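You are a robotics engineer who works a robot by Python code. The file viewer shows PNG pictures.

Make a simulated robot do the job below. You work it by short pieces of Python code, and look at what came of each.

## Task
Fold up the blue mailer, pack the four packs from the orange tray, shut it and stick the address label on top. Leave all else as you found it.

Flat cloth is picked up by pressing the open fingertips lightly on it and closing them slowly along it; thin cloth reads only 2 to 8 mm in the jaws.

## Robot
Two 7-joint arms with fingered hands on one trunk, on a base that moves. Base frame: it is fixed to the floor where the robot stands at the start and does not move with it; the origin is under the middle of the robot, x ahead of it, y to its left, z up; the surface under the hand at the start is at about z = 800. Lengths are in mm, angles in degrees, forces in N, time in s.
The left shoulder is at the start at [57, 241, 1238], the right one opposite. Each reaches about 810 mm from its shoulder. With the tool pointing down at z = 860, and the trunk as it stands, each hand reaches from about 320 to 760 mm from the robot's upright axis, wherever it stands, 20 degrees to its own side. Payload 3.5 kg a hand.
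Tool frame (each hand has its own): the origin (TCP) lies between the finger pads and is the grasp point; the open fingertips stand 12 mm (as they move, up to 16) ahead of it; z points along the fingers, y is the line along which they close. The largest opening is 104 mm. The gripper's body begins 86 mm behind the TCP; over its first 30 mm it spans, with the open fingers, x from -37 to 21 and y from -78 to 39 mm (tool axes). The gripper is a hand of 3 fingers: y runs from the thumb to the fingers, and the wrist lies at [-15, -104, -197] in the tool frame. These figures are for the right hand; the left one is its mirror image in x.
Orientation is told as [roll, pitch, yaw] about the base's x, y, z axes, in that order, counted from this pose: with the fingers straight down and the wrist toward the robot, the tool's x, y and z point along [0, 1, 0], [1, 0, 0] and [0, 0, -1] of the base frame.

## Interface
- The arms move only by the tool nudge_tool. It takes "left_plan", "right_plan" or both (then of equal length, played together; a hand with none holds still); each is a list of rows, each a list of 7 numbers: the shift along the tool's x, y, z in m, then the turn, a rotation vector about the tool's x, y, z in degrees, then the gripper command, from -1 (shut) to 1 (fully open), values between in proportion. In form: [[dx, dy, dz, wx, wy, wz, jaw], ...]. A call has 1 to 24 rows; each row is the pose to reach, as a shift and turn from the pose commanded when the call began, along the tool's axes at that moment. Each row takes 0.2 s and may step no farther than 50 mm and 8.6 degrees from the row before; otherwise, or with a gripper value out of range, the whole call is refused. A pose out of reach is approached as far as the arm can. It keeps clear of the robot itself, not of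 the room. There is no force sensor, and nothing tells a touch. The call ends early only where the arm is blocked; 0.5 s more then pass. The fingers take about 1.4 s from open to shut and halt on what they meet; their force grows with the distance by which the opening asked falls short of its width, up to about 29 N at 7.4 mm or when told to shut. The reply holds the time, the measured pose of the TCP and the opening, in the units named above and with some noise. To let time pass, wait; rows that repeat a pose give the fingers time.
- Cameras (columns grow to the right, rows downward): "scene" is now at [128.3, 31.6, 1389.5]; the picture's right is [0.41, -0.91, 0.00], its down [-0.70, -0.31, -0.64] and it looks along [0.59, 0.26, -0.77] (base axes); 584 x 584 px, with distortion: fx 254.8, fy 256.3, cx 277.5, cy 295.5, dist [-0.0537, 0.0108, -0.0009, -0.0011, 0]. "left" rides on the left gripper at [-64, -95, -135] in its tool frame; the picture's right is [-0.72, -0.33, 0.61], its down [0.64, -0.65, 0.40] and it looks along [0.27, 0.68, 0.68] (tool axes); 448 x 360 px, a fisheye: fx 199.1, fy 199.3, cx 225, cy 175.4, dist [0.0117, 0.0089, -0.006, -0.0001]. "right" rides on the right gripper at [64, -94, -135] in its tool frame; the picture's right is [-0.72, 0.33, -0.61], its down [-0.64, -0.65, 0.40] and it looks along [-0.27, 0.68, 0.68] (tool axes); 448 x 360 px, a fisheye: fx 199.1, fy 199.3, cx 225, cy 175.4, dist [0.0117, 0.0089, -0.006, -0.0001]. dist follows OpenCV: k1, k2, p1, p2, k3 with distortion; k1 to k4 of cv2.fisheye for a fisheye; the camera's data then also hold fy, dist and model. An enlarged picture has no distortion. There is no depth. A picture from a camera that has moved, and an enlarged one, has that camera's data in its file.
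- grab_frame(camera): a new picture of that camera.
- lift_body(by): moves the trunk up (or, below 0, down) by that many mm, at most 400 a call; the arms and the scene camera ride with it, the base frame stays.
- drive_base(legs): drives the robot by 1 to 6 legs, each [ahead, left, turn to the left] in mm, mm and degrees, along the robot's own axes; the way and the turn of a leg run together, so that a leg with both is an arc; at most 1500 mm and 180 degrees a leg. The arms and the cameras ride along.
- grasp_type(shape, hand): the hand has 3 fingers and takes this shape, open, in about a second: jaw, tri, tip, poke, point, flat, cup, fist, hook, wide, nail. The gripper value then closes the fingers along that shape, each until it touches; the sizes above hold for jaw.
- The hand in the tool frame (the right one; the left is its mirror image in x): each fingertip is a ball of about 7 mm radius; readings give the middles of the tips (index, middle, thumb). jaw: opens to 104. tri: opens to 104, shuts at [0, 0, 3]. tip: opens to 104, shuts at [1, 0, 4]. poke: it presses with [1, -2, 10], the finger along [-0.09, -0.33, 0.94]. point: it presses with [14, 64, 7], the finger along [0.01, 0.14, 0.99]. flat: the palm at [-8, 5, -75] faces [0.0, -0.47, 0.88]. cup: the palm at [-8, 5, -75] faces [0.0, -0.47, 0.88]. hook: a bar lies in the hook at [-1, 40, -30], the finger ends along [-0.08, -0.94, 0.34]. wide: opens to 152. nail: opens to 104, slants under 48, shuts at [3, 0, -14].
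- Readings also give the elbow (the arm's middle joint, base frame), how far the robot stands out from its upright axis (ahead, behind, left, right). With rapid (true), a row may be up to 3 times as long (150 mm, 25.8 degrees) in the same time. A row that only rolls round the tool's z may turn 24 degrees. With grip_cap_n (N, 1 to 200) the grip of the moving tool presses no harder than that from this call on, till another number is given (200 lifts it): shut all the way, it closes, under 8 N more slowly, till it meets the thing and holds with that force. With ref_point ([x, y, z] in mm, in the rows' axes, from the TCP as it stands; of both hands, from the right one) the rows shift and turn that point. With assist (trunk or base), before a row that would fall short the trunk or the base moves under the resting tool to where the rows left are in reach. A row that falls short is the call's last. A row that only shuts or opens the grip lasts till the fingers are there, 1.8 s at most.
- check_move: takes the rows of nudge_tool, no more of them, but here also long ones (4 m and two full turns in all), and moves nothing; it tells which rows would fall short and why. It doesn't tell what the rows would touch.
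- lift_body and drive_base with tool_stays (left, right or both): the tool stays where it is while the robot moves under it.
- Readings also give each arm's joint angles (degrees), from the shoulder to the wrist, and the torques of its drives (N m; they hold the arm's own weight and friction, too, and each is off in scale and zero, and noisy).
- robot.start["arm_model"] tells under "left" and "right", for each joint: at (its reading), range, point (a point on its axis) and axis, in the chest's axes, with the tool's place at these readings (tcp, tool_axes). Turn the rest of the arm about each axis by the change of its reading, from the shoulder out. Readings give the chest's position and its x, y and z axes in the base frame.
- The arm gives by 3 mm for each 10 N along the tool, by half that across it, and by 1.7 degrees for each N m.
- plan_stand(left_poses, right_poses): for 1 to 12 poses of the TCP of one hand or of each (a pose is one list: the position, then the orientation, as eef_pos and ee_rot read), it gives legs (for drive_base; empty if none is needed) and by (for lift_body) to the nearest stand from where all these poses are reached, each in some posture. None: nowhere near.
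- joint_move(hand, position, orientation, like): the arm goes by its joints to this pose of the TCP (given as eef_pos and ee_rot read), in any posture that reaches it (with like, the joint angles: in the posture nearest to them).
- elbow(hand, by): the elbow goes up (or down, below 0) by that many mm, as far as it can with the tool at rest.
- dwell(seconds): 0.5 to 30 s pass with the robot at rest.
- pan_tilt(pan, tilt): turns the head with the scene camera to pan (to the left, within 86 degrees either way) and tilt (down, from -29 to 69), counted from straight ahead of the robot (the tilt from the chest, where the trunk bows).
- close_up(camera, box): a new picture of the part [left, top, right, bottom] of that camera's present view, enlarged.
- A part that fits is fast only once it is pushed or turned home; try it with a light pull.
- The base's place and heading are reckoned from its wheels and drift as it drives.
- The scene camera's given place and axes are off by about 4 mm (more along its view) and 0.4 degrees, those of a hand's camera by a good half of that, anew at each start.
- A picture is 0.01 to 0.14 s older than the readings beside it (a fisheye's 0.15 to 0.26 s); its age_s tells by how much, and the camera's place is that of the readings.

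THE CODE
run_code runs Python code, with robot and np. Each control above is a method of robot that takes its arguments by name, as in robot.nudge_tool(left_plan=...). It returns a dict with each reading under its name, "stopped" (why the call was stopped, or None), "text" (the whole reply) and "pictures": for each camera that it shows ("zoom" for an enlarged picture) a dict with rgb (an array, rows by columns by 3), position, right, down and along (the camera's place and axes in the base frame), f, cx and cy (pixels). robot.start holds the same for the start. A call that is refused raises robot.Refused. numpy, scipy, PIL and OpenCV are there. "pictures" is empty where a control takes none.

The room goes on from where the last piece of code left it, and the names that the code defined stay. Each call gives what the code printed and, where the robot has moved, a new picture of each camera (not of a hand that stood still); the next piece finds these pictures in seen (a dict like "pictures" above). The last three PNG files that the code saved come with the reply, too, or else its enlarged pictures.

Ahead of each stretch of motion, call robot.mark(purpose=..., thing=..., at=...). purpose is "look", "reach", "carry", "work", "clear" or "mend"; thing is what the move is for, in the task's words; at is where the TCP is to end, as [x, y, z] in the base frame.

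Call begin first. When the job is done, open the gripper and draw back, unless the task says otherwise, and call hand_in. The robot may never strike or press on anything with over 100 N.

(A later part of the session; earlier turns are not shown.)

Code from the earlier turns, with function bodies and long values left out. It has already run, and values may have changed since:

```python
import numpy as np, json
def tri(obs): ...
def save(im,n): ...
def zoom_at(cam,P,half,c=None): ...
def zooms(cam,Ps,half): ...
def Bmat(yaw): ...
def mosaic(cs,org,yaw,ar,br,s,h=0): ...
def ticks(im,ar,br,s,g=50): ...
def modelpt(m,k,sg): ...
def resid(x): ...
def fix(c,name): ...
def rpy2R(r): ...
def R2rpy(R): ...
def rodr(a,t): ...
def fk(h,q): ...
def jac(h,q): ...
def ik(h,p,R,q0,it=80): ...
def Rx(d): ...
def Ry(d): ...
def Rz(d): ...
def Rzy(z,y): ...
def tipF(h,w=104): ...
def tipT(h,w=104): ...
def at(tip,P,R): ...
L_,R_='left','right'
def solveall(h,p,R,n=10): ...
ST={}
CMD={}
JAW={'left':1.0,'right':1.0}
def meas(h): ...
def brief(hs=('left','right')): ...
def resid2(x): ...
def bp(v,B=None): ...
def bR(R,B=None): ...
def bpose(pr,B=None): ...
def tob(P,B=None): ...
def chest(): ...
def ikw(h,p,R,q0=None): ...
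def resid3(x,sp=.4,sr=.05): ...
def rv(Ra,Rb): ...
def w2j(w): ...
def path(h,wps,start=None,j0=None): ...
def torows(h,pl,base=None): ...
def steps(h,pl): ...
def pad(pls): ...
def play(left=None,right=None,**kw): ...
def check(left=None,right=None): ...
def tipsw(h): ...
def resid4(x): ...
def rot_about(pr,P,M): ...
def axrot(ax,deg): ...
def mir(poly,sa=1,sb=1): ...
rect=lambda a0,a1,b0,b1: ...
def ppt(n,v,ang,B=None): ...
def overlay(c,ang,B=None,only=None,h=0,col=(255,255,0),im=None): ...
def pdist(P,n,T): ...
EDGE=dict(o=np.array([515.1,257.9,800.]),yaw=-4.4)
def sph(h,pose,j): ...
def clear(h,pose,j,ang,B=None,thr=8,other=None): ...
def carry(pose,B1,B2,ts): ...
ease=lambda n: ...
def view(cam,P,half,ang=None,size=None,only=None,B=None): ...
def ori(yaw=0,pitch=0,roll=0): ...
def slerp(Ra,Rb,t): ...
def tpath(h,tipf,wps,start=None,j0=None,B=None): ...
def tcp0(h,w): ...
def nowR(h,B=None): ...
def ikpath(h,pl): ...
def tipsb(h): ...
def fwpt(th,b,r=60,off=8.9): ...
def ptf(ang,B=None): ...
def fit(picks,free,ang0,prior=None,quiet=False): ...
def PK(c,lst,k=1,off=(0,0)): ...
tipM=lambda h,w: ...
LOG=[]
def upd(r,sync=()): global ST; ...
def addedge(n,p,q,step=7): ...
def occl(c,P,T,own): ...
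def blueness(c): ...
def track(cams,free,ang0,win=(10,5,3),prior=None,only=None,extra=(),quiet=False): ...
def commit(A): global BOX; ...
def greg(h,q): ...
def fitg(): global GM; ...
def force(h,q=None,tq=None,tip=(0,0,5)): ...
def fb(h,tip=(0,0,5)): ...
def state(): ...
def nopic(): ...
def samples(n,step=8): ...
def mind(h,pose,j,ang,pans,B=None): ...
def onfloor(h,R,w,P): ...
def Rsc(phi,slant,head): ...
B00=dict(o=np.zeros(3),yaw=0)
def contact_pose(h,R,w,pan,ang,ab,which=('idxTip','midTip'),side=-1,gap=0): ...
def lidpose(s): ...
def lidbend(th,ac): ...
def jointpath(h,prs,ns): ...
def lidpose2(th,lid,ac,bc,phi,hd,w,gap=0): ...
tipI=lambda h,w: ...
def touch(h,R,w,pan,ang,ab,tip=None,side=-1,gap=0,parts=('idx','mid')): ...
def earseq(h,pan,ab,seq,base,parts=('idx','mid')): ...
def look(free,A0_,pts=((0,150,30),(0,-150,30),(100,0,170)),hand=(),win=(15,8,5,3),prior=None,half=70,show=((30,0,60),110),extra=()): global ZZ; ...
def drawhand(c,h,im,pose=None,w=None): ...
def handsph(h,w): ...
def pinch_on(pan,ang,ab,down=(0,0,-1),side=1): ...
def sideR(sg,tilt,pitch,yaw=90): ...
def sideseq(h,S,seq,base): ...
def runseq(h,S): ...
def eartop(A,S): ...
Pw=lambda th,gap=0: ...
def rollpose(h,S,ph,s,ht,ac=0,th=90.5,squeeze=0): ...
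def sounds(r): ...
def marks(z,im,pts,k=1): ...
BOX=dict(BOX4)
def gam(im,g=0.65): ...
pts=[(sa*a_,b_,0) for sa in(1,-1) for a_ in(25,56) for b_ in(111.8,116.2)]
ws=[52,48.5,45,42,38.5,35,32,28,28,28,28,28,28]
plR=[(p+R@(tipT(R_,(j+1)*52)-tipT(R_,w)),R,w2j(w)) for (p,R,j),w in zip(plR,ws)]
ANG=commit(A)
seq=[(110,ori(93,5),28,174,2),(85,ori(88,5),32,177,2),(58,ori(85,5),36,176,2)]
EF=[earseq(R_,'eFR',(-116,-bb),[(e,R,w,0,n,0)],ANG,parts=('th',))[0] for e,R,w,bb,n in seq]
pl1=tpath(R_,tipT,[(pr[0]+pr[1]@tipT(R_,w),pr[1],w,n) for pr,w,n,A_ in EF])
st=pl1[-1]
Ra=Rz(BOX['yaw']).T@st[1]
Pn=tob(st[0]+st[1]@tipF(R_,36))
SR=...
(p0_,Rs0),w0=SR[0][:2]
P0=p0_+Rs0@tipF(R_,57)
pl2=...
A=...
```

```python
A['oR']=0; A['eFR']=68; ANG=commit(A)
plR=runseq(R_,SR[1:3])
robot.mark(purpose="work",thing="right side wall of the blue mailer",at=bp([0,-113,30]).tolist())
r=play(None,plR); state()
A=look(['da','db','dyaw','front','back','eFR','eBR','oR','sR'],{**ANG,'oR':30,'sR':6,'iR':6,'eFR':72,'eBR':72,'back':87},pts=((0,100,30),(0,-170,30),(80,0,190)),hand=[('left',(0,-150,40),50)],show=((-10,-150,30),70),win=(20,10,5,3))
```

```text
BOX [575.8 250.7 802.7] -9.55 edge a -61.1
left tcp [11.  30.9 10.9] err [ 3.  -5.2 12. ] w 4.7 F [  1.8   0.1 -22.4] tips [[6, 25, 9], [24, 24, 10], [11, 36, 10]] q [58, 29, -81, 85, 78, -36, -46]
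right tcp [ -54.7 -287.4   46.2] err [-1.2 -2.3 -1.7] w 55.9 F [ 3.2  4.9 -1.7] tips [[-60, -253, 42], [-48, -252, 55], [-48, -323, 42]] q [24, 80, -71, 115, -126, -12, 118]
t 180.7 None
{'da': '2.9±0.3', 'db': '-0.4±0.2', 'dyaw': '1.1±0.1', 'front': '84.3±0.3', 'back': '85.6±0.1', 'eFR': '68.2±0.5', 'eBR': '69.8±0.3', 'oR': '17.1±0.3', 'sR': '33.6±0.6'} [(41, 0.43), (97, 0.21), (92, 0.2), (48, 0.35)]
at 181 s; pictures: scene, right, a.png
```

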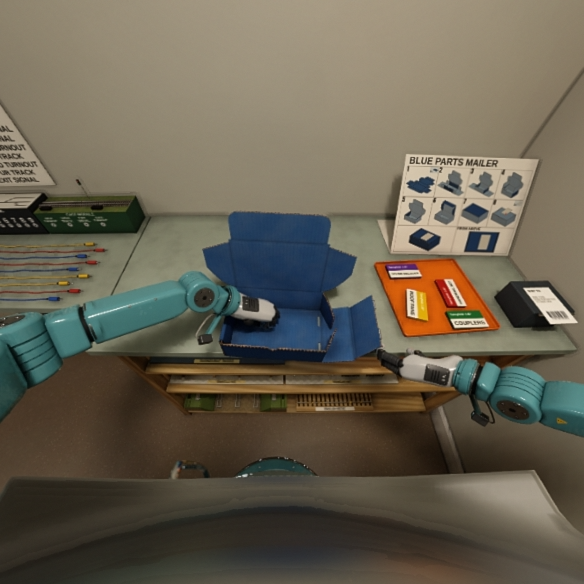

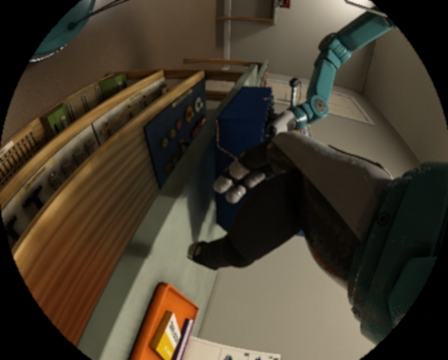

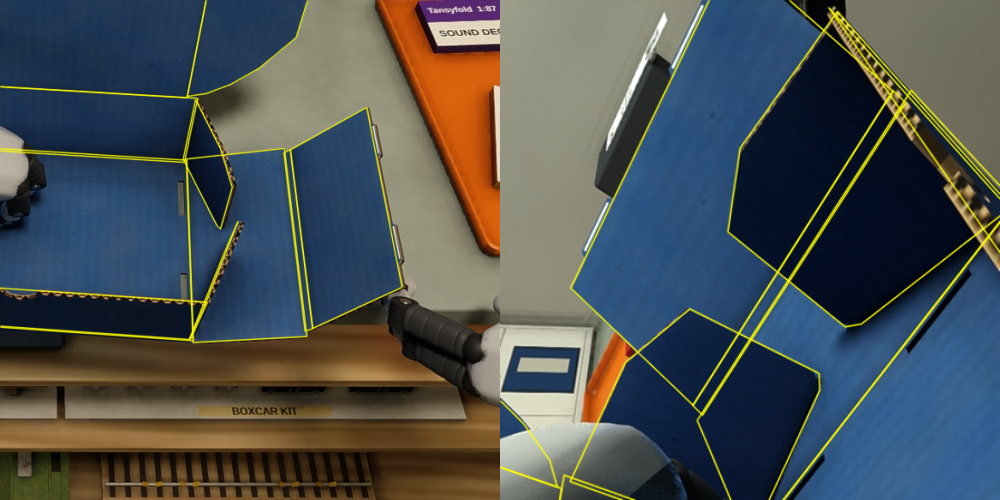

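```python
A['iR']=A['sR']=(A['sR']+A['iR'])/2; ANG=commit(A)
print([tob(t).round() for t in tipsw(R_)],clear(R_,meas(R_),JAW[R_],ANG,None,10))
z1,a=view('scene',bp([-10,112,30]),34,None,700); z2,b=view('scene',bp([-55,-245,55]),26,None,700)
save(np.hstack([marks(z1,a,pts,700/584),gam(b)]),'b.png')
def sidepose(h,S,th,ph,ac,s,tilt,pit,w,gap=0,base=None):
    sg=1 if S=='L' else -1; A={**(base or ANG),'o'+S:th,'s'+S:ph/2,'i'+S:ph/2}
    return touch(h,sideR(sg,tilt,pit),w,'i'+S,A,(ac,sg*(202+s)),gap=gap),A
def contact(h,pr,w,pan,A):
    T=ptf(A,B00); S=handsph(h,w); C=np.array([pr[0]+pr[1]@s[1] for s in S]); d=pdist(C,pan,T)-np.array([s[2] for s in S]); i=d.argmin(); M,t=T[pan]
    return S[i][0],(M.T@(C[i]-t)).round().tolist()
print(contact(R_,bpose((tob(meas(R_)[0]),nowR(R_))) if 0 else (tob(meas(R_)[0]),nowR(R_)),56,'iR',ANG))
for th,ph,ac,s,tilt,pit in ((17,30,-54,35,65,6),(18,32,-54,22,78,6),(24,42,-54,20,78,8),(24,42,-54,20,70,8),(24,42,-50,20,70,18),(24,42,-50,20,62,24),(35,30,-50,24,62,16)):
    pr,A_=sidepose(R_,'R',th,ph,ac,s,tilt,pit,57)
    print(th,ph,tilt,pit,(pr[0]+pr[1]@tipF(R_,57)).round(),(pr[0]+pr[1]@tipT(R_,57)).round(),contact(R_,pr,57,'iR',A_),clear(R_,bpose(pr),w2j(57),A_,None,10),[np.round(x).tolist() for x in ikw(R_,*bpose(pr))])
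```

```text
BOX [578.6 249.8 802.7] -8.45 edge a -64.0
[array([ -68., -251.,   42.]), array([ -56., -250.,   55.]), array([ -58., -321.,   42.])] ['iR:mid 2']
('mid', [-77.0, -267.0, -12.0])
17 30 65 6 [ -54. -243.   30.] [ -50. -315.   25.] ('mid', [-75.0, -245.0, -11.0]) ['iR:mid 0'] [[24.0, 73.0, -79.0, 108.0, -113.0, -29.0, 89.0], 0.0, 36.0]
18 32 78 6 [ -54. -230.   27.] [ -49. -301.   23.] ('mid', [-78.0, -229.0, -9.0]) ['iR:mid 0'] [[22.0, 67.0, -82.0, 102.0, -115.0, -42.0, 79.0], 0.0, 42.0]
24 42 78 8 [ -54. -221.   44.] [ -46. -292.   39.] ('mid', [-71.0, -230.0, -11.0]) ['iR:mid 0'] [[23.0, 68.0, -81.0, 105.0, -116.0, -40.0, 80.0], 0.0, 39.0]
24 42 70 8 [ -54. -223.   43.] [ -47. -294.   37.] ('mid', [-76.0, -235.0, -11.0]) ['iR:mid 0'] [[24.0, 71.0, -79.0, 109.0, -113.0, -31.0, 85.0], 0.0, 35.0]
24 42 70 18 [ -50. -220.   44.] [ -31. -289.   35.] ('mid', [-73.0, -237.0, -12.0]) ['iR:mid 0'] [[46.0, 70.0, -102.0, 100.0, -130.0, -40.0, 107.0], 0.0, 34.0]
24 42 62 24 [ -50. -219.   45.] [ -27. -285.   29.] ('mid', [-71.0, -241.0, -12.0]) ['iR:mid 0'] [[61.0, 68.0, -116.0, 96.0, -138.0, -42.0, 125.0], 0.0, 26.0]
35 30 62 16 [ -50. -217.   59.] [ -35. -286.   48.] ('mid', [-77.0, -248.0, -10.0]) ['iR:mid 0'] [[50.0, 74.0, -101.0, 108.0, -128.0, -29.0, 112.0], 0.0, 36.0]
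at 181 s; pictures: b.png
```

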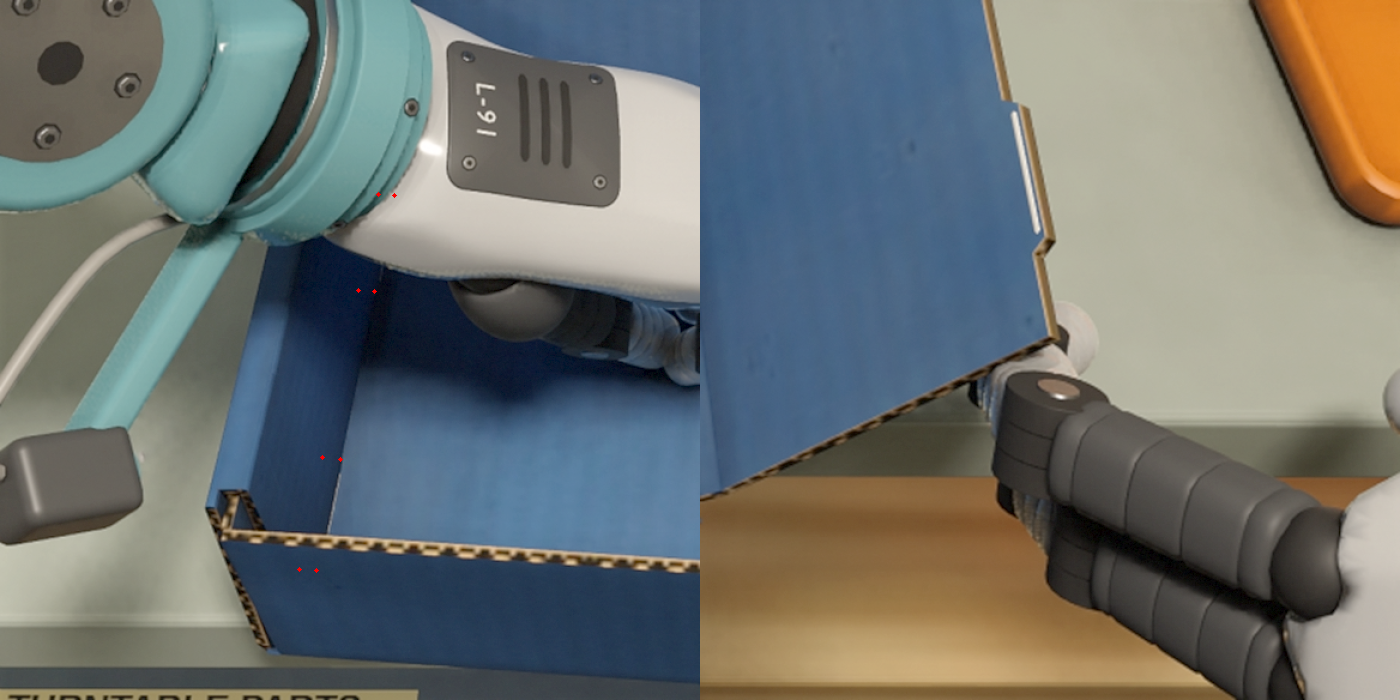

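```python
SQ=[(17,30,-54,38,64,10,2),(17,22,-52,16,78,14,3),(25,42,-50,13,78,14,3)]
S2=[]
for th,ph,ac,s,tilt,pit,n in SQ:
    pr,A_=sidepose(R_,'R',th,ph,ac,s,tilt,pit,57); S2.append((pr,57,n,A_))
    print(th,ph,tilt,pit,(pr[0]+pr[1]@tipF(R_,57)).round(),(pr[0]+pr[1]@tipT(R_,57)).round(),contact(R_,pr,57,'iR',A_),clear(R_,bpose(pr),w2j(57),A_,None,14))
plR=runseq(R_,S2)
p,R=CMD[L_]; plL=path(L_,[(p+bR(np.eye(3))@[2,0,-2],R,None,3)])
check(plL,plR)
r=play(plL,plR); state()
A=look(['da','db','dyaw','front','back','eFR','eBR','oR','sR'],{**ANG,'oR':24,'sR':20,'iR':20,'eFR':72,'eBR':72,'back':84},pts=((0,100,30),(0,-170,30),(80,0,190)),hand=[('left',(0,-150,40),50)],show=((-10,-150,30),70),win=(20,10,5,3))
```

```text
17 30 64 10 [ -54. -245.   32.] [ -45. -315.   25.] ('mid', [-75.0, -250.0, -11.0]) ['iR:mid 0']
17 22 78 14 [ -52. -225.   16.] [ -37. -295.   10.] ('mid', [-77.0, -223.0, -10.0]) ['sR:mid 14', 'iR:mid 0', 'table:idxTip 4']
25 42 78 14 [ -50. -217.   39.] [ -35. -286.   34.] ('mid', [-75.0, -227.0, -11.0]) ['sR:idx 9', 'iR:mid 0']
left steps [0.9 0. ] 8
right steps [12.8  7.2] 8
every row is in reach
left fingertips at the last pose, as now bent (base frame): [[587.0, 278.0, 798.0], [604.0, 274.0, 799.0], [593.0, 289.0, 799.0]]
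right fingertips at the last pose, as now bent (base frame): [[497.0, 42.0, 835.0], [500.0, 42.0, 851.0], [503.0, -29.0, 837.0]]
left tcp [ 8.7 30.8 11.1] err [ 0.9 -5.5 14.2] w 3.7 F [  5.4   0.2 -25.9] tips [[4, 25, 9], [21, 25, 11], [9, 36, 10]] q [58, 29, -81, 84, 78, -36, -46]
right tcp [ -46.2 -254.6   35. ] err [-0.8 -2.6 -0.9] w 56.5 F [1.5 5.6 1.6] tips [[-52, -220, 30], [-49, -219, 47], [-35, -289, 33]] q [17, 66, -71, 99, -136, -38, 99]
t 182.8 None
{'da': '0.4±0.3', 'db': '0.5±0.2', 'dyaw': '-0.1±0.1', 'front': '84.1±0.3', 'back': '85.4±0.1', 'eFR': '68.2±0.5', 'eBR': '69.6±0.3', 'oR': '17.9±0.2', 'sR': '42.3±0.4'} [(38, 0.41), (96, 0.22), (93, 0.16), (44, 0.21)]
at 183 s; pictures: scene, right, a.png
```

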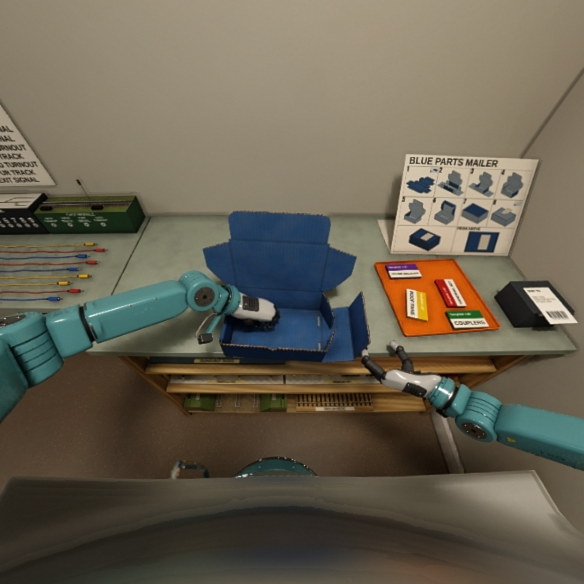

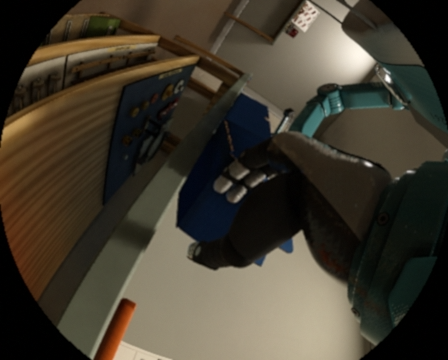

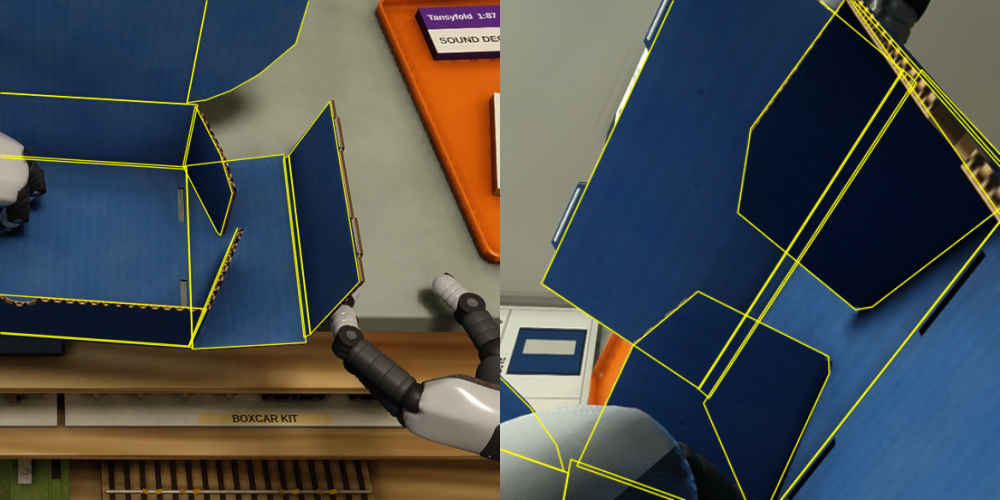

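```python
A['iR']=A['sR']=(A['sR']+A['iR'])/2; ANG=commit(A)
print([tob(t).round(1) for t in tipsw(L_)],ST['left_fingertips'])
# fingertip z against opening, from the log
for h in (L_,):
    D=np.array([[l[h+'_grip_width'],*np.ravel(l[h+'_fingertips'])] for l in LOG if l.get(h+'_shape')=='jaw'])
    for lo,hi in ((0,8),(8,20),(20,32),(32,45),(45,60),(60,80),(80,110)):
        m=(D[:,0]>=lo)&(D[:,0]<hi)
        if m.any(): print(m.sum(),np.median(D[m],0).round(1).tolist())
D=np.array([[l['right_grip_width'],*np.ravel(l['right_fingertips'])] for l in LOG if l.get('right_shape')=='jaw'])
for lo,hi in ((60,80),(80,110)):
    m=(D[:,0]>=lo)&(D[:,0]<hi)
    if m.any(): print('R',m.sum(),np.median(D[m],0).round(1).tolist())
def Lpose(w,pit,Pt): R=ori(-90,pit); return np.array(Pt,float)-R@tipT(L_,w),R
def earstate(pr,w,A,e0):
    S=handsph(L_,w); C=np.array([pr[0]+pr[1]@s[1] for s in S]); r=np.array([s[2] for s in S]); out={}
    for pan in ('eFR','eBR'):
        f=lambda e:(pdist(C,pan,ptf({**A,pan:e},B00))-r)
        e=e0[pan]
        while f(e).min()<0 and e<140: e+=.5
        while e>A[pan] and f(e-.5).min()>=0: e-=.5
        out[pan]=e; out[pan+'by']=S[f(e).argmin()][0]+' %.0f'%f(e).min()
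    return out
Ar={**ANG,'oR':4,'sR':5,'iR':5}
e0=dict(Ar)
for w,pit in ((104,9),(96,9),(88,10),(80,10),(72,11),(64,12),(56,13),(48,14),(40,15),(32,16),(24,17),(16,18),(8,18),(3,18)):
    pr=Lpose(w,pit,(-3.5,-43,7.5)); e0=earstate(pr,w,Ar,e0)
    mx=[th for th in range(10,100,2) if not [c for c in clear(L_,bpose(pr),w2j(w),{**Ar,'oR':th},None,2) if c[:2] in('oR','sR','iR')]]
    print(w,pit,(pr[0]+pr[1]@tipF(L_,w)).round(),e0,'wall free to',max(mx) if mx else None,[c for c in clear(L_,bpose(pr),w2j(w),Ar,None,12) if c[0]!='e' and c[:4] not in('base','tabl')])
print([np.round(x).tolist() for x in ikw(L_,*bpose(Lpose(104,9,(-3.5,-43,7.5))))],[np.round(x).tolist() for x in ikw(L_,*bpose(Lpose(4,18,(-3.5,-43,7.5))))])
nopic()
```

```text
BOX [579.1 250.2 802.7] -8.53 edge a -64.4
[array([ 3.1, 24.3,  8.9]), array([20.8, 24.3, 10.7]), array([ 8.4, 35.7,  9.7])] [[-6.4, 5.0, 1.4], [11.0, 7.6, 3.6], [0.6, -5.4, 1.0]]
19 [3.5, -5.7, 5.4, 2.9, 10.9, 8.0, 3.6, 0.1, -5.9, 1.4]
3 [13.8, -3.4, 10.0, 2.2, 10.8, 12.2, 1.7, 0.5, -8.7, -0.1]
9 [25.1, -5.9, 19.5, 3.3, 11.1, 19.2, 4.0, -0.3, -21.0, 2.5]
9 [39.7, -6.1, 27.9, 4.3, 11.3, 27.7, 3.9, 0.2, -27.2, 3.6]
13 [58.6, -6.2, 36.2, 4.0, 10.8, 35.7, 4.0, 0.3, -37.1, 3.0]
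2 [60.2, -6.8, 38.3, 4.2, 10.9, 36.4, 4.2, 0.1, -37.7, 2.9]
R 1 [75.2, 5.8, 44.0, 3.4, -10.3, 44.4, 4.2, 0.1, -45.9, 3.3]
104 9 [  -1. -160.   25.] {'eFR': np.float64(68.18588185637415), 'eFRby': 'idx 5', 'eBR': np.float64(69.57439442367624), 'eBRby': 'mid 6'} wall free to 20 []
96 9 [  -1. -152.   23.] {'eFR': np.float64(69.18588185637415), 'eFRby': 'idx 0', 'eBR': np.float64(69.57439442367624), 'eBRby': 'mid 0'} wall free to 22 []
88 10 [  -1. -144.   24.] {'eFR': np.float64(76.18588185637415), 'eFRby': 'idx 0', 'eBR': np.float64(76.57439442367624), 'eBRby': 'mid 0'} wall free to 28 []
80 10 [  -1. -136.   22.] {'eFR': np.float64(81.68588185637415), 'eFRby': 'idx 0', 'eBR': np.float64(82.07439442367624), 'eBRby': 'midTip 0'} wall free to 32 []
72 11 [  -1. -128.   23.] {'eFR': np.float64(88.68588185637415), 'eFRby': 'idxTip 1', 'eBR': np.float64(88.57439442367624), 'eBRby': 'midTip 0'} wall free to 44 []
64 12 [  -1. -120.   22.] {'eFR': np.float64(95.18588185637415), 'eFRby': 'idxTip 0', 'eBR': np.float64(95.07439442367624), 'eBRby': 'midTip 0'} wall free to 62 []
56 13 [  -1. -112.   22.] {'eFR': np.float64(101.68588185637415), 'eFRby': 'idxTip 0', 'eBR': np.float64(101.57439442367624), 'eBRby': 'midTip 0'} wall free to 76 []
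48 14 [  -1. -104.   21.] {'eFR': np.float64(108.18588185637415), 'eFRby': 'idxTip 0', 'eBR': np.float64(108.07439442367624), 'eBRby': 'midTip 0'} wall free to 84 []
40 15 [ -1. -96.  20.] {'eFR': np.float64(114.18588185637415), 'eFRby': 'idxTip 0', 'eBR': np.float64(113.57439442367624), 'eBRby': 'midTip 0'} wall free to 90 []
32 16 [ -1. -88.  19.] {'eFR': np.float64(119.68588185637415), 'eFRby': 'idxTip 0', 'eBR': np.float64(118.57439442367624), 'eBRby': 'midTip 0'} wall free to 96 []
24 17 [ -1. -80.  17.] {'eFR': np.float64(122.68588185637415), 'eFRby': 'idxTip 0', 'eBR': np.float64(119.07439442367624), 'eBRby': 'mid 0'} wall free to 98 []
16 18 [ -1. -72.  15.] {'eFR': np.float64(122.18588185637415), 'eFRby': 'idx 0', 'eBR': np.float64(121.07439442367624), 'eBRby': 'mid 0'} wall free to 98 []
8 18 [ -1. -65.  13.] {'eFR': np.float64(121.18588185637415), 'eFRby': 'idx 0', 'eBR': np.float64(122.57439442367624), 'eBRby': 'mid 0'} wall free to 98 []
3 18 [ -1. -60.  11.] {'eFR': np.float64(68.18588185637415), 'eFRby': 'idx 53', 'eBR': np.float64(69.57439442367624), 'eBRby': 'mid 51'} wall free to 98 []
[[56.0, 3.0, -69.0, 58.0, 86.0, -53.0, -60.0], 0.0, 26.0] [[48.0, 10.0, -58.0, 61.0, 93.0, -57.0, -74.0], 0.0, 33.0]
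at 183 s; pictures: n.png
```

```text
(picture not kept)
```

```python
def outpose(th,ac,bb,tilt,pit,w=57,gap=0,ph=8,base=None):
    A={**(base or ANG),'oR':th,'sR':ph/2,'iR':ph/2}; T=ptf(A,B00); M,t=T['oR']; n=-M[:,2]; P=M@np.array([ac,bb,-2.7])+t; R=sideR(-1,tilt,pit)
    S=[s for s in handsph(R_,w) if s[0].replace('Tip','') in('idx','mid')]; C=np.array([R@s[1] for s in S]); r=np.array([s[2] for s in S]); mid=np.mean([R@s[1] for s in S if 'Tip' in s[0]],0); d=45.
    for k in range(40):
        g=min((pdist(C+P+n*d-mid,pn,T)-r).min() for pn in('oR','sR','iR'))-gap; d-=g
        if abs(g)<.05: break
    return (P+n*d-mid,R),A
pr0,A0_=outpose(1,-65,-190,78,14,gap=4)
print((pr0[0]+pr0[1]@tipF(R_,57)).round(),clear(R_,bpose(pr0),w2j(57),A0_,None,14))
Rr=pr0[1]; P0=pr0[0]+Rr@tipF(R_,57)
plR=tpath(R_,tipF,[([-60,-219,18],Rr,57,2),([-65,-208,-8],Rr,57,2),(P0,Rr,57,2)])
for i,(p,R,j) in enumerate(plR): print(i,[c for c in clear(R_,(p,R),j,A0_,None,9) if 'table' in c],end='')
print()
Ar={**ANG,'oR':4,'sR':5,'iR':5}
Ra=nowR(L_); Pn=tob(CMD[L_][0]+CMD[L_][1]@tipT(L_,4)); RL=ori(-90,9); print(Pn)
plL=[(*CMD[L_],JAW[L_])]*5+tpath(L_,tipT,[(Pn+[0,-2,28],slerp(Ra,RL,.1),4,2),([0,-5,72],slerp(Ra,RL,.6),48,3),([-3.5,-50,80],RL,104,4),([-3.5,-50,52],RL,104,2)])
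for i,(p,R,j) in enumerate(plL[6:]): print(i,clear(L_,(p,R),j,Ar,None,14,plR[-1]),end='')
check(plL,plR); nopic()
```

```text
[ -65. -190.  -25.] ['oR:mid 4', 'sR:mid 9', 'iR:midTip 13', 'table:thTip -3']
0 []1 ['table:thTip 7']2 ['table:thTip -3']3 ['table:thTip -2']4 ['table:thTip -2']5 ['table:thTip -3']
[ 6.46220234 45.1040403  -5.92316188]
0 []1 []2 []3 []4 []5 []6 []7 []8 []9 []left steps [34.3  2.6] 16
right steps [14.8  0. ] 16
every row is in reach
left fingertips at the last pose, as now bent (base frame): [[553.0, 138.0, 866.0], [570.0, 133.0, 864.0], [561.0, 147.0, 865.0]]
right fingertips at the last pose, as now bent (base frame): [[486.0, 71.0, 770.0], [489.0, 71.0, 786.0], [492.0, 0.0, 772.0]]
at 183 s; pictures: scene, n.png
```

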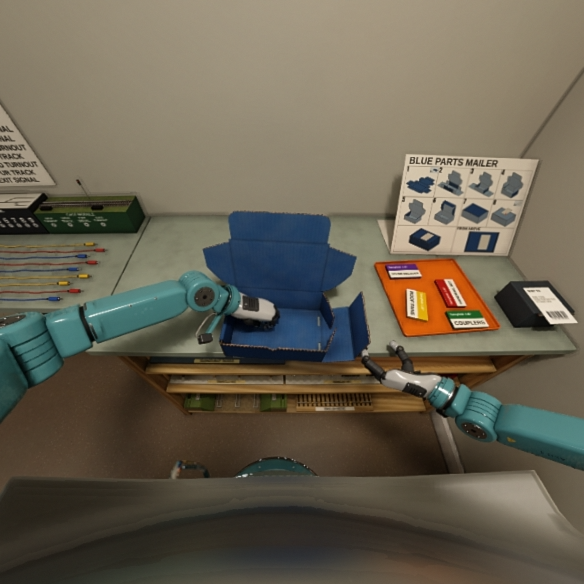

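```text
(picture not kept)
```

```python
pr0,A0_=outpose(1,-66,-192,78,0,gap=4)
Rr=pr0[1]; P0=pr0[0]+Rr@tipF(R_,57); print(P0.round(),clear(R_,bpose(pr0),w2j(57),A0_,None,14))
plR=tpath(R_,tipF,[([-61,-220,18],slerp(nowR(R_),Rr,.7),57,2),([-66,-210,-8],Rr,57,2),(P0,Rr,57,2)])
cl=[[c for c in clear(R_,(p,R),j,A0_,None,12) if 'table' in c] for p,R,j in plR]; print(cl)
assert all(int(c[0].split()[-1])>=4 for c in cl if c)
robot.mark(purpose="mend",thing="right ears of the blue mailer, jammed on the side wall",at=plL[-1][0].tolist())
r=play(plL,plR); state()
A=look(['da','db','dyaw','front','back','eFR','eBR','oR','sR'],{**Ar,'back':86},pts=((0,100,30),(0,-170,30),(80,0,190)),hand=[('left',(0,-140,30),60)],show=((-10,-150,30),70),win=(20,10,5,3))
```

```text
[ -66. -192.  -25.] ['oR:mid 4', 'sR:midTip 9', 'iR:midTip 12', 'table:midTip 7']
[[], ['table:idxTip 12'], ['table:idxTip 10'], ['table:midTip 8'], ['table:midTip 8'], ['table:midTip 7']]
left tcp [  -3.2 -109.9   64.6] err [ 0.3 -1.5  1.3] w 97.5 F [ 0.3 -0.9 -1.4] tips [[-10, -168, 71], [8, -169, 71], [-3, -52, 55]] q [64, 7, -78, 67, 92, -50, -50]
right tcp [ -67.4 -229.5  -24.8] err [ 2.6 -1.6  2.3] w 56.8 F [-0.6  0.5  0.3] tips [[-65, -195, -32], [-61, -193, -15], [-65, -266, -25]] q [2, 52, -60, 96, -117, -35, 69]
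t 187.3 None
{'da': '-0.7±0.4', 'db': '-1.1±0.3', 'dyaw': '0.4±0.1', 'front': '84.7±0.3', 'back': '85.3±0.1', 'eFR': '66.9±0.8', 'eBR': '68.7±0.3', 'oR': '4.4±0.6', 'sR': '19.5±1.2'} [(34, 0.44), (75, 0.21), (61, 0.14), (35, 0.65)]
at 191 s; pictures: scene, right, left, a.png
```

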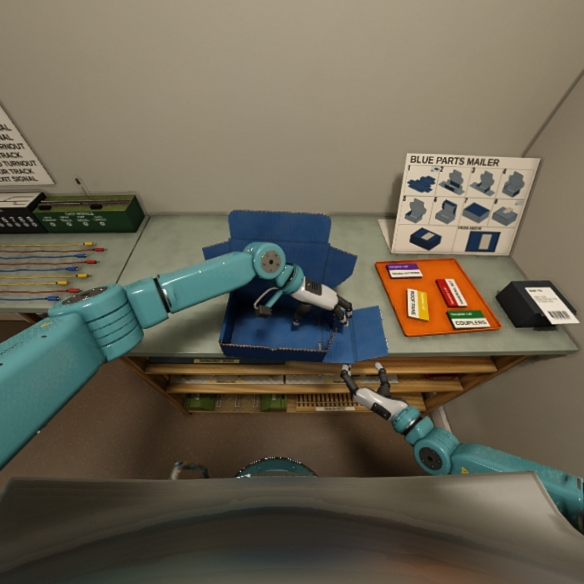

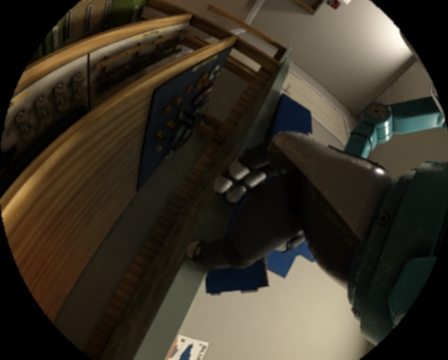

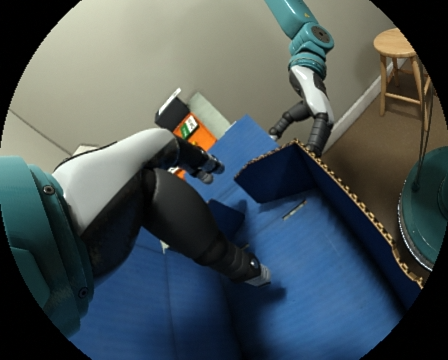

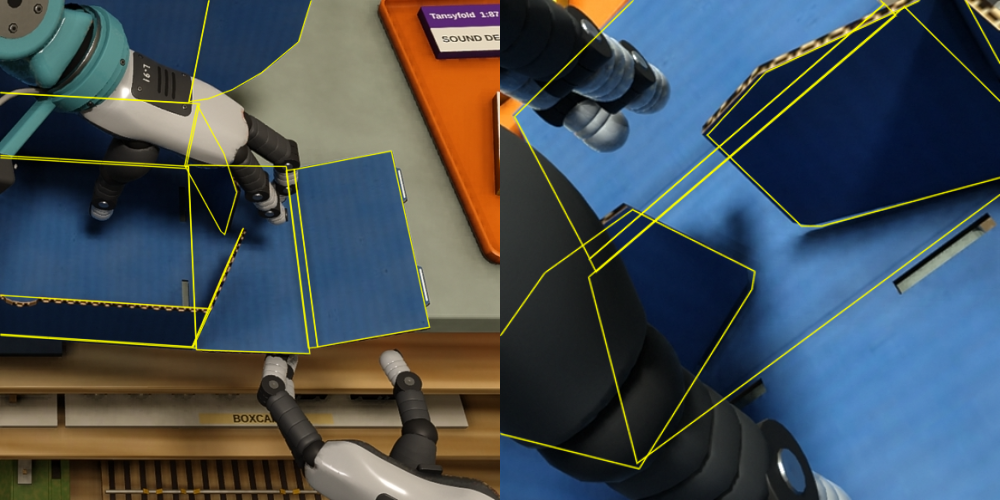

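```python
A['iR']=A['sR']=(A['sR']+A['iR'])/2; ANG=commit(A)
print([tob(t).round(1) for t in tipsw(L_)])
a0=-3.2
plL=tpath(L_,tipT,[([a0,-47,22],RL,104,2),([a0,-43.5,8],RL,104,1),([a0,-42,-3.5],ori(-90,10),104,2),([a0,-42,-3.5],ori(-90,12),72,5)])
robot.mark(purpose="work",thing="right ears of the blue mailer",at=plL[-1][0].tolist())
r=play(plL,None); state(); print(fb(L_,tipT(L_,72)))
A=look(['da','db','dyaw','front','back','eFR','eBR','oR','sR'],{**ANG,'eFR':87,'eBR':87},pts=((0,100,30),(0,-170,30),(80,0,190)),hand=[('left',(0,-130,30),60)],show=((-10,-130,30),60),win=(20,10,5,3))
```

```text
BOX [578.3 249.2 802.7] -8.14 edge a -63.6
[array([ -10.2, -166.9,   71.2]), array([   7. , -167.5,   70.9]), array([ -2.6, -50.8,  54.8])]
left tcp [ -1.6 -84.6   7.4] err [ 1.6 -0.5 -0.1] w 21.4 F [-0.4 -1.6 -3.6] tips [[-6, -95, 8], [8, -101, 9], [-3, -84, 10]] q [58, 7, -75, 59, 97, -48, -65]
right tcp [ -68.4 -227.4  -25.1] err [ 2.5 -1.1  2. ] w 56.8 F [-1.3  0.4  0.3] tips [[-66, -193, -32], [-62, -191, -15], [-66, -264, -25]] q [2, 52, -60, 96, -117, -35, 69]
t 194.1 None
[-0.3 -1.3 -4.2]
{'da': '1.0±0.8', 'db': '15.0±0.8', 'dyaw': '-0.8±0.2', 'front': '83.8±0.6', 'back': '85.1±0.2', 'eFR': '81.6±1.5', 'eBR': '99.9±1.1', 'oR': '8.5±1.5', 'sR': '-203.4±2.8'} [(38, 0.39), (26, 0.32), (32, 0.24), (7, 0.17)]
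at 196 s; pictures: scene, left, a.png
```

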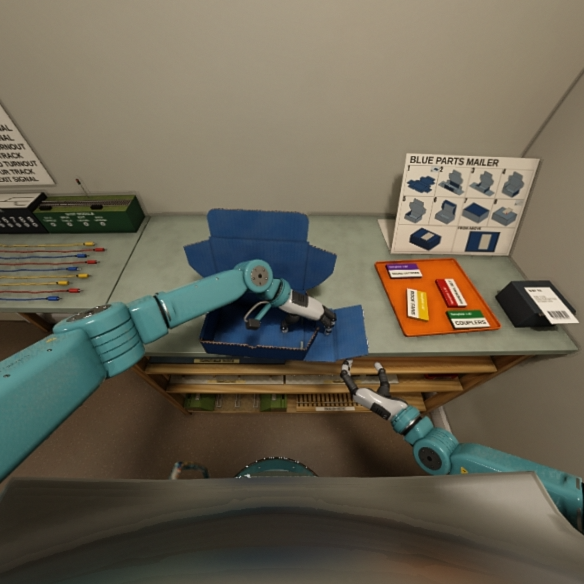

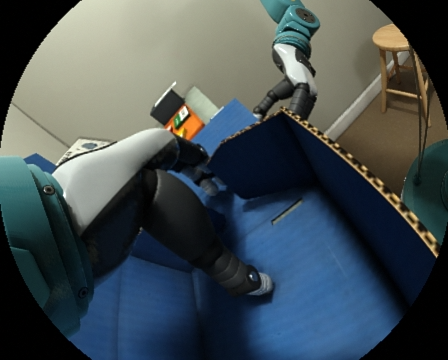

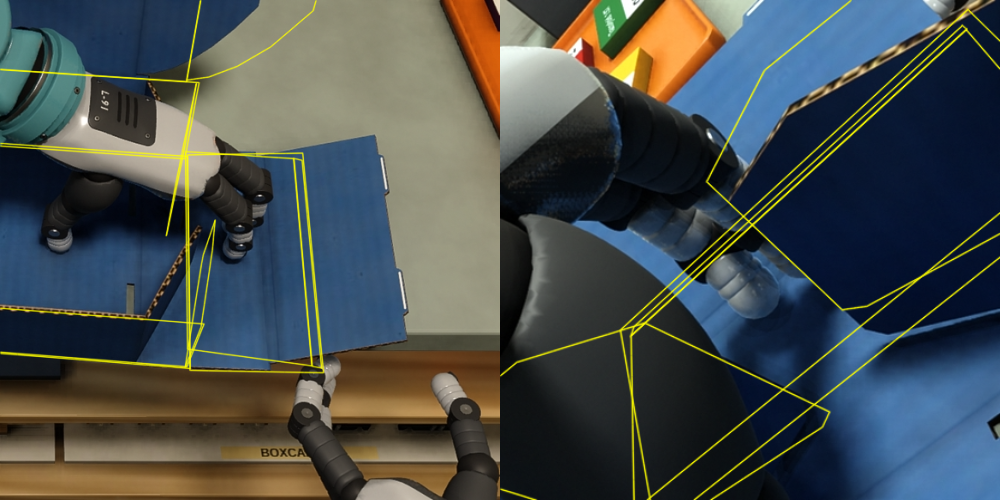

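```python
print(ST['text']); print([round((j+1)*52,1) for p,R,j in plL])
r=upd(robot.dwell(seconds=0.5)); state(); print(fb(L_,tipT(L_,72)),ST['left_fingertips'])
A=look(['da','db','dyaw','front','back','eFR','eBR','oR','sR'],{**ANG,'db':44,'dyaw':4},pts=((0,140,30),(0,-130,30),(80,40,190)),hand=[('left',(0,-90,30),70)],show=((0,-60,30),90),win=(25,12,6,3),prior={'db':30,'sR':5,'oR':5})
```

```text
t: 194.1
left_eef_pos: [564.7, 165.7, 810.1]
left_ee_rot: [0.0, -11.9, -98.2]
left_grip_width: 21.4
left_shape: jaw
left_fingertips: [[-4.8, 10.7, 1.3], [10.0, 15.9, 1.7], [-1.4, -0.2, -2.8]]
left_joint angles: [57.6, 7.1, -75.2, 59.2, 97.1, -47.8, -65.0]
left_joint torques: [10.56, -2.28, 4.11, 2.56, 0.49, 0.03, 0.02]
left_elbow: [427.3, 512.2, 1056.5]
right_eef_pos: [478.4, 33.8, 777.6]
right_ee_rot: [-77.9, -0.1, 81.4]
right_grip_width: 56.8
right_shape: jaw
right_fingertips: [[6.5, 34.7, 3.5], [-11.3, 36.5, 3.9], [-0.6, -36.1, 2.8]]
right_joint angles: [1.8, 51.7, -59.7, 96.4, -117.2, -35.2, 69.3]
right_joint torques: [2.76, 5.07, 1.28, 3.6, -0.25, -0.88, 0.06]
right_elbow: [134.5, -181.5, 1029.5]
left joints allow a turn about the tool's z of: [30.0, -20.0]
trunk travel left (down, up): [-334.0, 420.0]
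robot x, y, heading: [111.1, 283.9, -4.1]
stands out: [539.0, 240.0, 324.0, 537.0]
chest position: [148.8, 280.0, 1238.7]
chest axes: [[0.9926, -0.0667, -0.1019], [0.067, 0.9978, -0.0001], [0.1017, -0.0067, 0.9948]]
head pan, tilt: [0.0, 52.1]
[104.0, 104.0, 104.0, 104.0, 104.0, 97.6, 91.2, 84.8, 78.4, 72.0]
left tcp [  0.1 -83.4  16.7] err [3.3 0.8 9.2] w 77.4 F [  2.6  -7.2 -21.1] tips [[-6, -126, 20], [11, -126, 20], [-1, -23, 8]] q [60, 7, -77, 61, 95, -48, -61]
right tcp [ -70.4 -225.7  -26.4] err [0.4 0.6 0.7] w 56.8 F [ 0.   1.3 -0.2] tips [[-68, -191, -33], [-64, -189, -16], [-68, -262, -26]] q [2, 52, -60, 96, -117, -35, 69]
t 196.1 None
[  2.4  -4.7 -22.8] [[-6.1, 42.1, 3.9], [10.5, 43.1, 4.0], [-0.5, -61.5, -1.7]]
{'da': '1.8±0.4', 'db': '45.7±0.3', 'dyaw': '-0.5±0.1', 'front': '84.6±0.3', 'back': '85.2±0.1', 'eFR': '63.0±1.0', 'eBR': '68.1±0.4', 'oR': '5.4±0.6', 'sR': '11.3±1.1'} [(40, 0.5), (76, 0.2), (69, 0.17), (24, 0.8)]
at 196 s; pictures: scene, left, a.png
```

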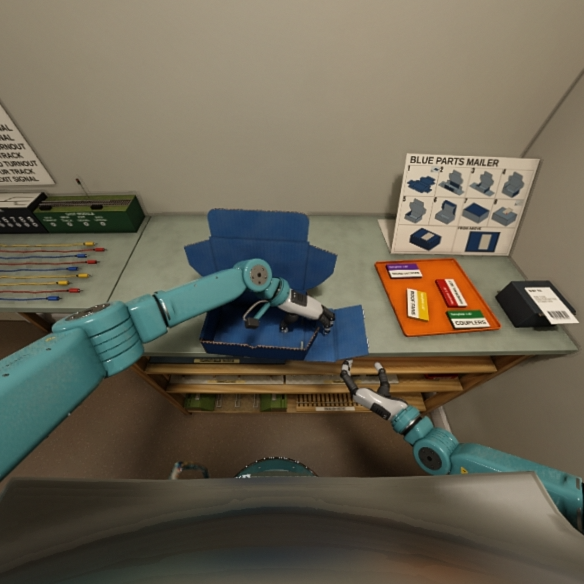

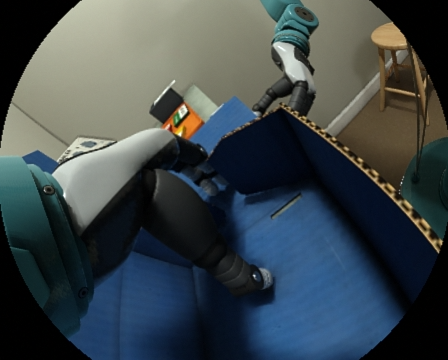

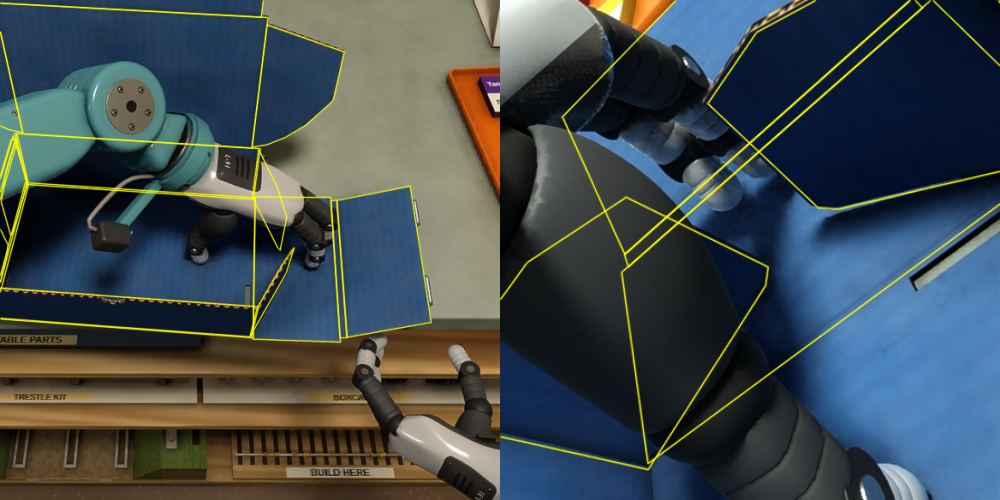

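```python
A['iR']=A['sR']=(A['sR']+A['iR'])/2; ANG=commit(A)
A=look(['da','db','dyaw','front','back','eFR','eBR','oR','sR'],{**ANG,'eFR':67},pts=((0,100,30),(0,-170,30),(80,0,190)),hand=[('left',(-10,-130,30),55)],show=((0,-130,30),50),win=(8,5,3),prior={'sR':5,'oR':5})
A['iR']=A['sR']=(A['sR']+A['iR'])/2; ANG=commit(A); print([tob(t).round(1) for t in tipsw(L_)],[tob(t).round(1) for t in tipsw(R_)])
Ar={**ANG,'oR':0,'sR':0,'iR':0}
for da in (0,-3,3):
  e0=dict(Ar)
  for bt in (-45,-30,-15,0,5,10,15,20,25,30):
    pr=Lpose(104,8,(-3.2+da,bt,7.5)); e0=earstate(pr,104,Ar,e0)
    mx=[th for th in range(10,100,2) if not [c for c in clear(L_,bpose(pr),1,{**ANG,'oR':th},None,2) if c[:2] in('oR','sR','iR')]] if da==0 else None
    if da==0 or bt>=10: print(da,bt,(pr[0]+pr[1]@tipF(L_,104)).round(),[round(float(v)) if not isinstance(v,str) else v for v in e0.values()],'wall free to',max(mx) if mx else None,[c for c in clear(L_,bpose(pr),1,Ar,None,12) if c[0]!='e' and c[:4] not in('base','tabl')])
```

```text
BOX [586.5 294.2 802.7] -8.66 edge a -68.4
{'da': '0.0±0.4', 'db': '0.1±0.3', 'dyaw': '-0.0±0.1', 'front': '84.6±0.3', 'back': '85.2±0.1', 'eFR': '63.4±0.8', 'eBR': '68.1±0.5', 'oR': '5.6±0.7', 'sR': '11.5±1.1'} [(41, 0.5), (74, 0.19), (66, 0.15), (20, 0.85)]
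BOX [586.6 294.3 802.7] -8.67 edge a -68.5
[array([  -6. , -171.4,   20.2]), array([  10.6, -172.2,   20.2]), array([ -1.8, -68.3,   7.7])] [array([ -67.7, -237.4,  -33.4]), array([ -63.6, -235.6,  -16.1]), array([ -66.8, -308.2,  -26.5])]
0 -45 [  -1. -163.   23.] [63, 'idx 4', 68, 'mid 6'] wall free to 16 []
0 -30 [  -1. -148.   23.] [75, 'idx 0', 76, 'mid 0'] wall free to 24 []
0 -15 [  -1. -133.   23.] [88, 'idx 0', 88, 'mid 0'] wall free to 38 []
0 0 [  -1. -118.   23.] [100, 'idx 0', 101, 'mid 0'] wall free to 68 []
0 5 [  -1. -113.   23.] [104, 'idx 0', 104, 'mid 0'] wall free to 78 []
0 10 [  -1. -108.   23.] [108, 'idx 0', 108, 'mid 0'] wall free to 86 []
0 15 [  -1. -103.   23.] [111, 'idx 0', 112, 'mid 1'] wall free to 92 []
0 20 [ -1. -98.  23.] [114, 'idx 0', 115, 'mid 0'] wall free to 98 []
0 25 [ -1. -93.  23.] [117, 'idx 0', 118, 'mid 0'] wall free to 98 []
0 30 [ -1. -88.  23.] [119, 'idx 0', 120, 'mid 0'] wall free to 98 []
-3 10 [  -4. -108.   23.] [109, 'idx 0', 107, 'mid 0'] wall free to None []
-3 15 [  -4. -103.   23.] [113, 'idx 0', 110, 'mid 0'] wall free to None []
-3 20 [ -4. -98.  23.] [116, 'idx 0', 113, 'mid 0'] wall free to None []
-3 25 [ -4. -93.  23.] [119, 'idx 0', 115, 'mid 0'] wall free to None []
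-3 30 [ -4. -88.  23.] [122, 'idx 0', 114, 'mid 0'] wall free to None []
3 10 [   2. -108.   23.] [63, 'idx 30', 109, 'mid 0'] wall free to None []
3 15 [   2. -103.   23.] [63, 'idx 34', 113, 'mid 0'] wall free to None []
3 20 [  2. -98.  23.] [63, 'idx 39', 116, 'mid 0'] wall free to None []
3 25 [  2. -93.  23.] [63, 'idx 43', 120, 'mid 0'] wall free to None []
3 30 [  2. -88.  23.] [63, 'idx 47', 123, 'mid 1'] wall free to None []
at 196 s; pictures: a.png
```

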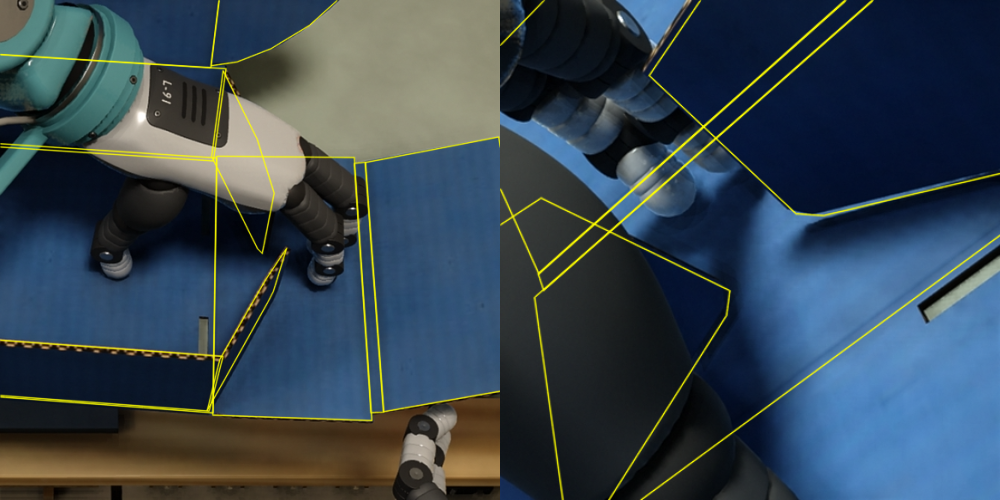

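```python
aT,bT=-4.8,15
e0={**ANG,'eFR':111,'eBR':112}; Aw={**ANG,'oR':70,'sR':10,'iR':10,'eFR':88,'eBR':88}
for pit in (8,14,20,26,30,34,38):
    pr=Lpose(104,pit,(aT,bT,7.5)); e0=earstate(pr,104,Aw,e0)
    print(pit,(pr[0]+pr[1]@tipF(L_,104)).round(),[round(float(v)) if not isinstance(v,str) else v for v in e0.values()],[c for c in clear(L_,bpose(pr),1,Aw,None,16) if c[:3] not in('eFR','eBR','bas','tab')],[np.round(x).tolist() for x in ikw(L_,*bpose(pr))])
# R pin
Rp=sideR(-1,35,-10); Af={**ANG,'oR':0,'sR':0,'iR':0}
hpR=onfloor(R_,Rp,57,(-18,-240)); print(hpR[2],(hpR[0]+Rp@tipF(R_,57)).round(),(hpR[0]+Rp@tipT(R_,57)).round(),bp(hpR[0]+Rp@tipT(R_,57)).round(),clear(R_,bpose(hpR[:2]),w2j(57),Af,None,25,(*bpose(Lpose(104,8,(aT,-50,14))),1)))
Ra=nowR(R_); Pp=hpR[0]+Rp@tipF(R_,57)
plR=tpath(R_,tipF,[([-92,-238,-8],slerp(Ra,Rp,.15),57,2),([-88,-242,46],slerp(Ra,Rp,.5),57,2),(Pp+[-16,-2,42],slerp(Ra,Rp,.9),57,2),(Pp+[0,0,8],Rp,57,2),(Pp+[0,0,-7],Rp,57,2)])
for i,(p,R,j) in enumerate(plR): print(i,clear(R_,(p,R),j,ANG,None,10,(*meas(L_),w2j(80))),end='')
check(None,plR); nopic()
```

```text
8 [  -2. -103.   23.] [112, 'idx 0', 110, 'mid 0'] ['oR:midTip 16'] [[53.0, 18.0, -64.0, 70.0, 88.0, -59.0, -63.0], 0.0, 41.0]
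14 [  -2. -100.   35.] [114, 'idx 1', 111, 'mid 0'] [] [[49.0, 18.0, -58.0, 70.0, 92.0, -60.0, -70.0], 0.0, 41.0]
20 [ -2. -97.  47.] [114, 'idx 0', 111, 'midTip 0'] [] [[46.0, 18.0, -52.0, 68.0, 96.0, -62.0, -76.0], 0.0, 41.0]
26 [ -2. -92.  58.] [116, 'idxTip 0', 88, 'midTip 20'] [] [[43.0, 17.0, -46.0, 66.0, 99.0, -65.0, -82.0], 0.0, 40.0]
30 [ -2. -88.  65.] [116, 'idxTip 0', 88, 'midTip 24'] ['sL:cam 15'] [[41.0, 16.0, -41.0, 64.0, 101.0, -68.0, -86.0], 0.0, 39.0]
34 [ -2. -84.  73.] [88, 'idxTip 29', 88, 'midTip 30'] ['front:cam 14', 'eFL:cam 13', 'oL:cam 9', 'sL:cam 9', 'iL:cam 12'] [[40.0, 15.0, -37.0, 61.0, 102.0, -71.0, -90.0], 0.0, 38.0]
38 [ -2. -79.  79.] [88, 'idxTip 35', 88, 'midTip 36'] ['front:cam 10', 'eFL:cam 9', 'oL:cam 5', 'sL:cam 4', 'iL:cam 9'] [[39.0, 13.0, -33.0, 59.0, 104.0, -74.0, -94.0], 0.0, 36.0]
idxTip [ -11. -240.   12.] [ -21. -310.   22.] [519.  -9. 825.] ['sR:idx 24', 'iR:idxTip 0', 'table:idxTip 3', 'hand:mid 20']
0 []1 []2 ['iR:midTip 9']3 []4 ['iR:idxTip 4']5 ['iR:idxTip 8']6 ['iR:idxTip -4']7 ['iR:idx -5']8 ['iR:idx -7', 'table:idxTip 1']9 ['iR:idx -9', 'table:idxTip -4']right steps [32.7  8.8] 10
every row is in reach
right fingertips at the last pose, as now bent (base frame): [[533.0, 58.0, 803.0], [547.0, 57.0, 813.0], [520.0, -10.0, 818.0]]
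at 196 s; pictures: scene, n.png
```

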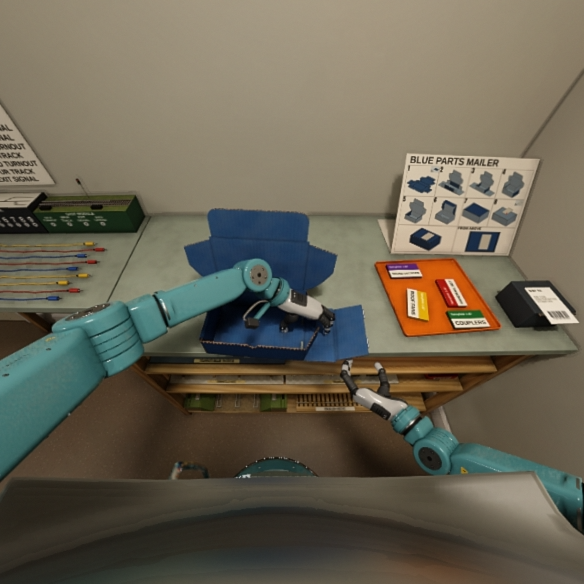

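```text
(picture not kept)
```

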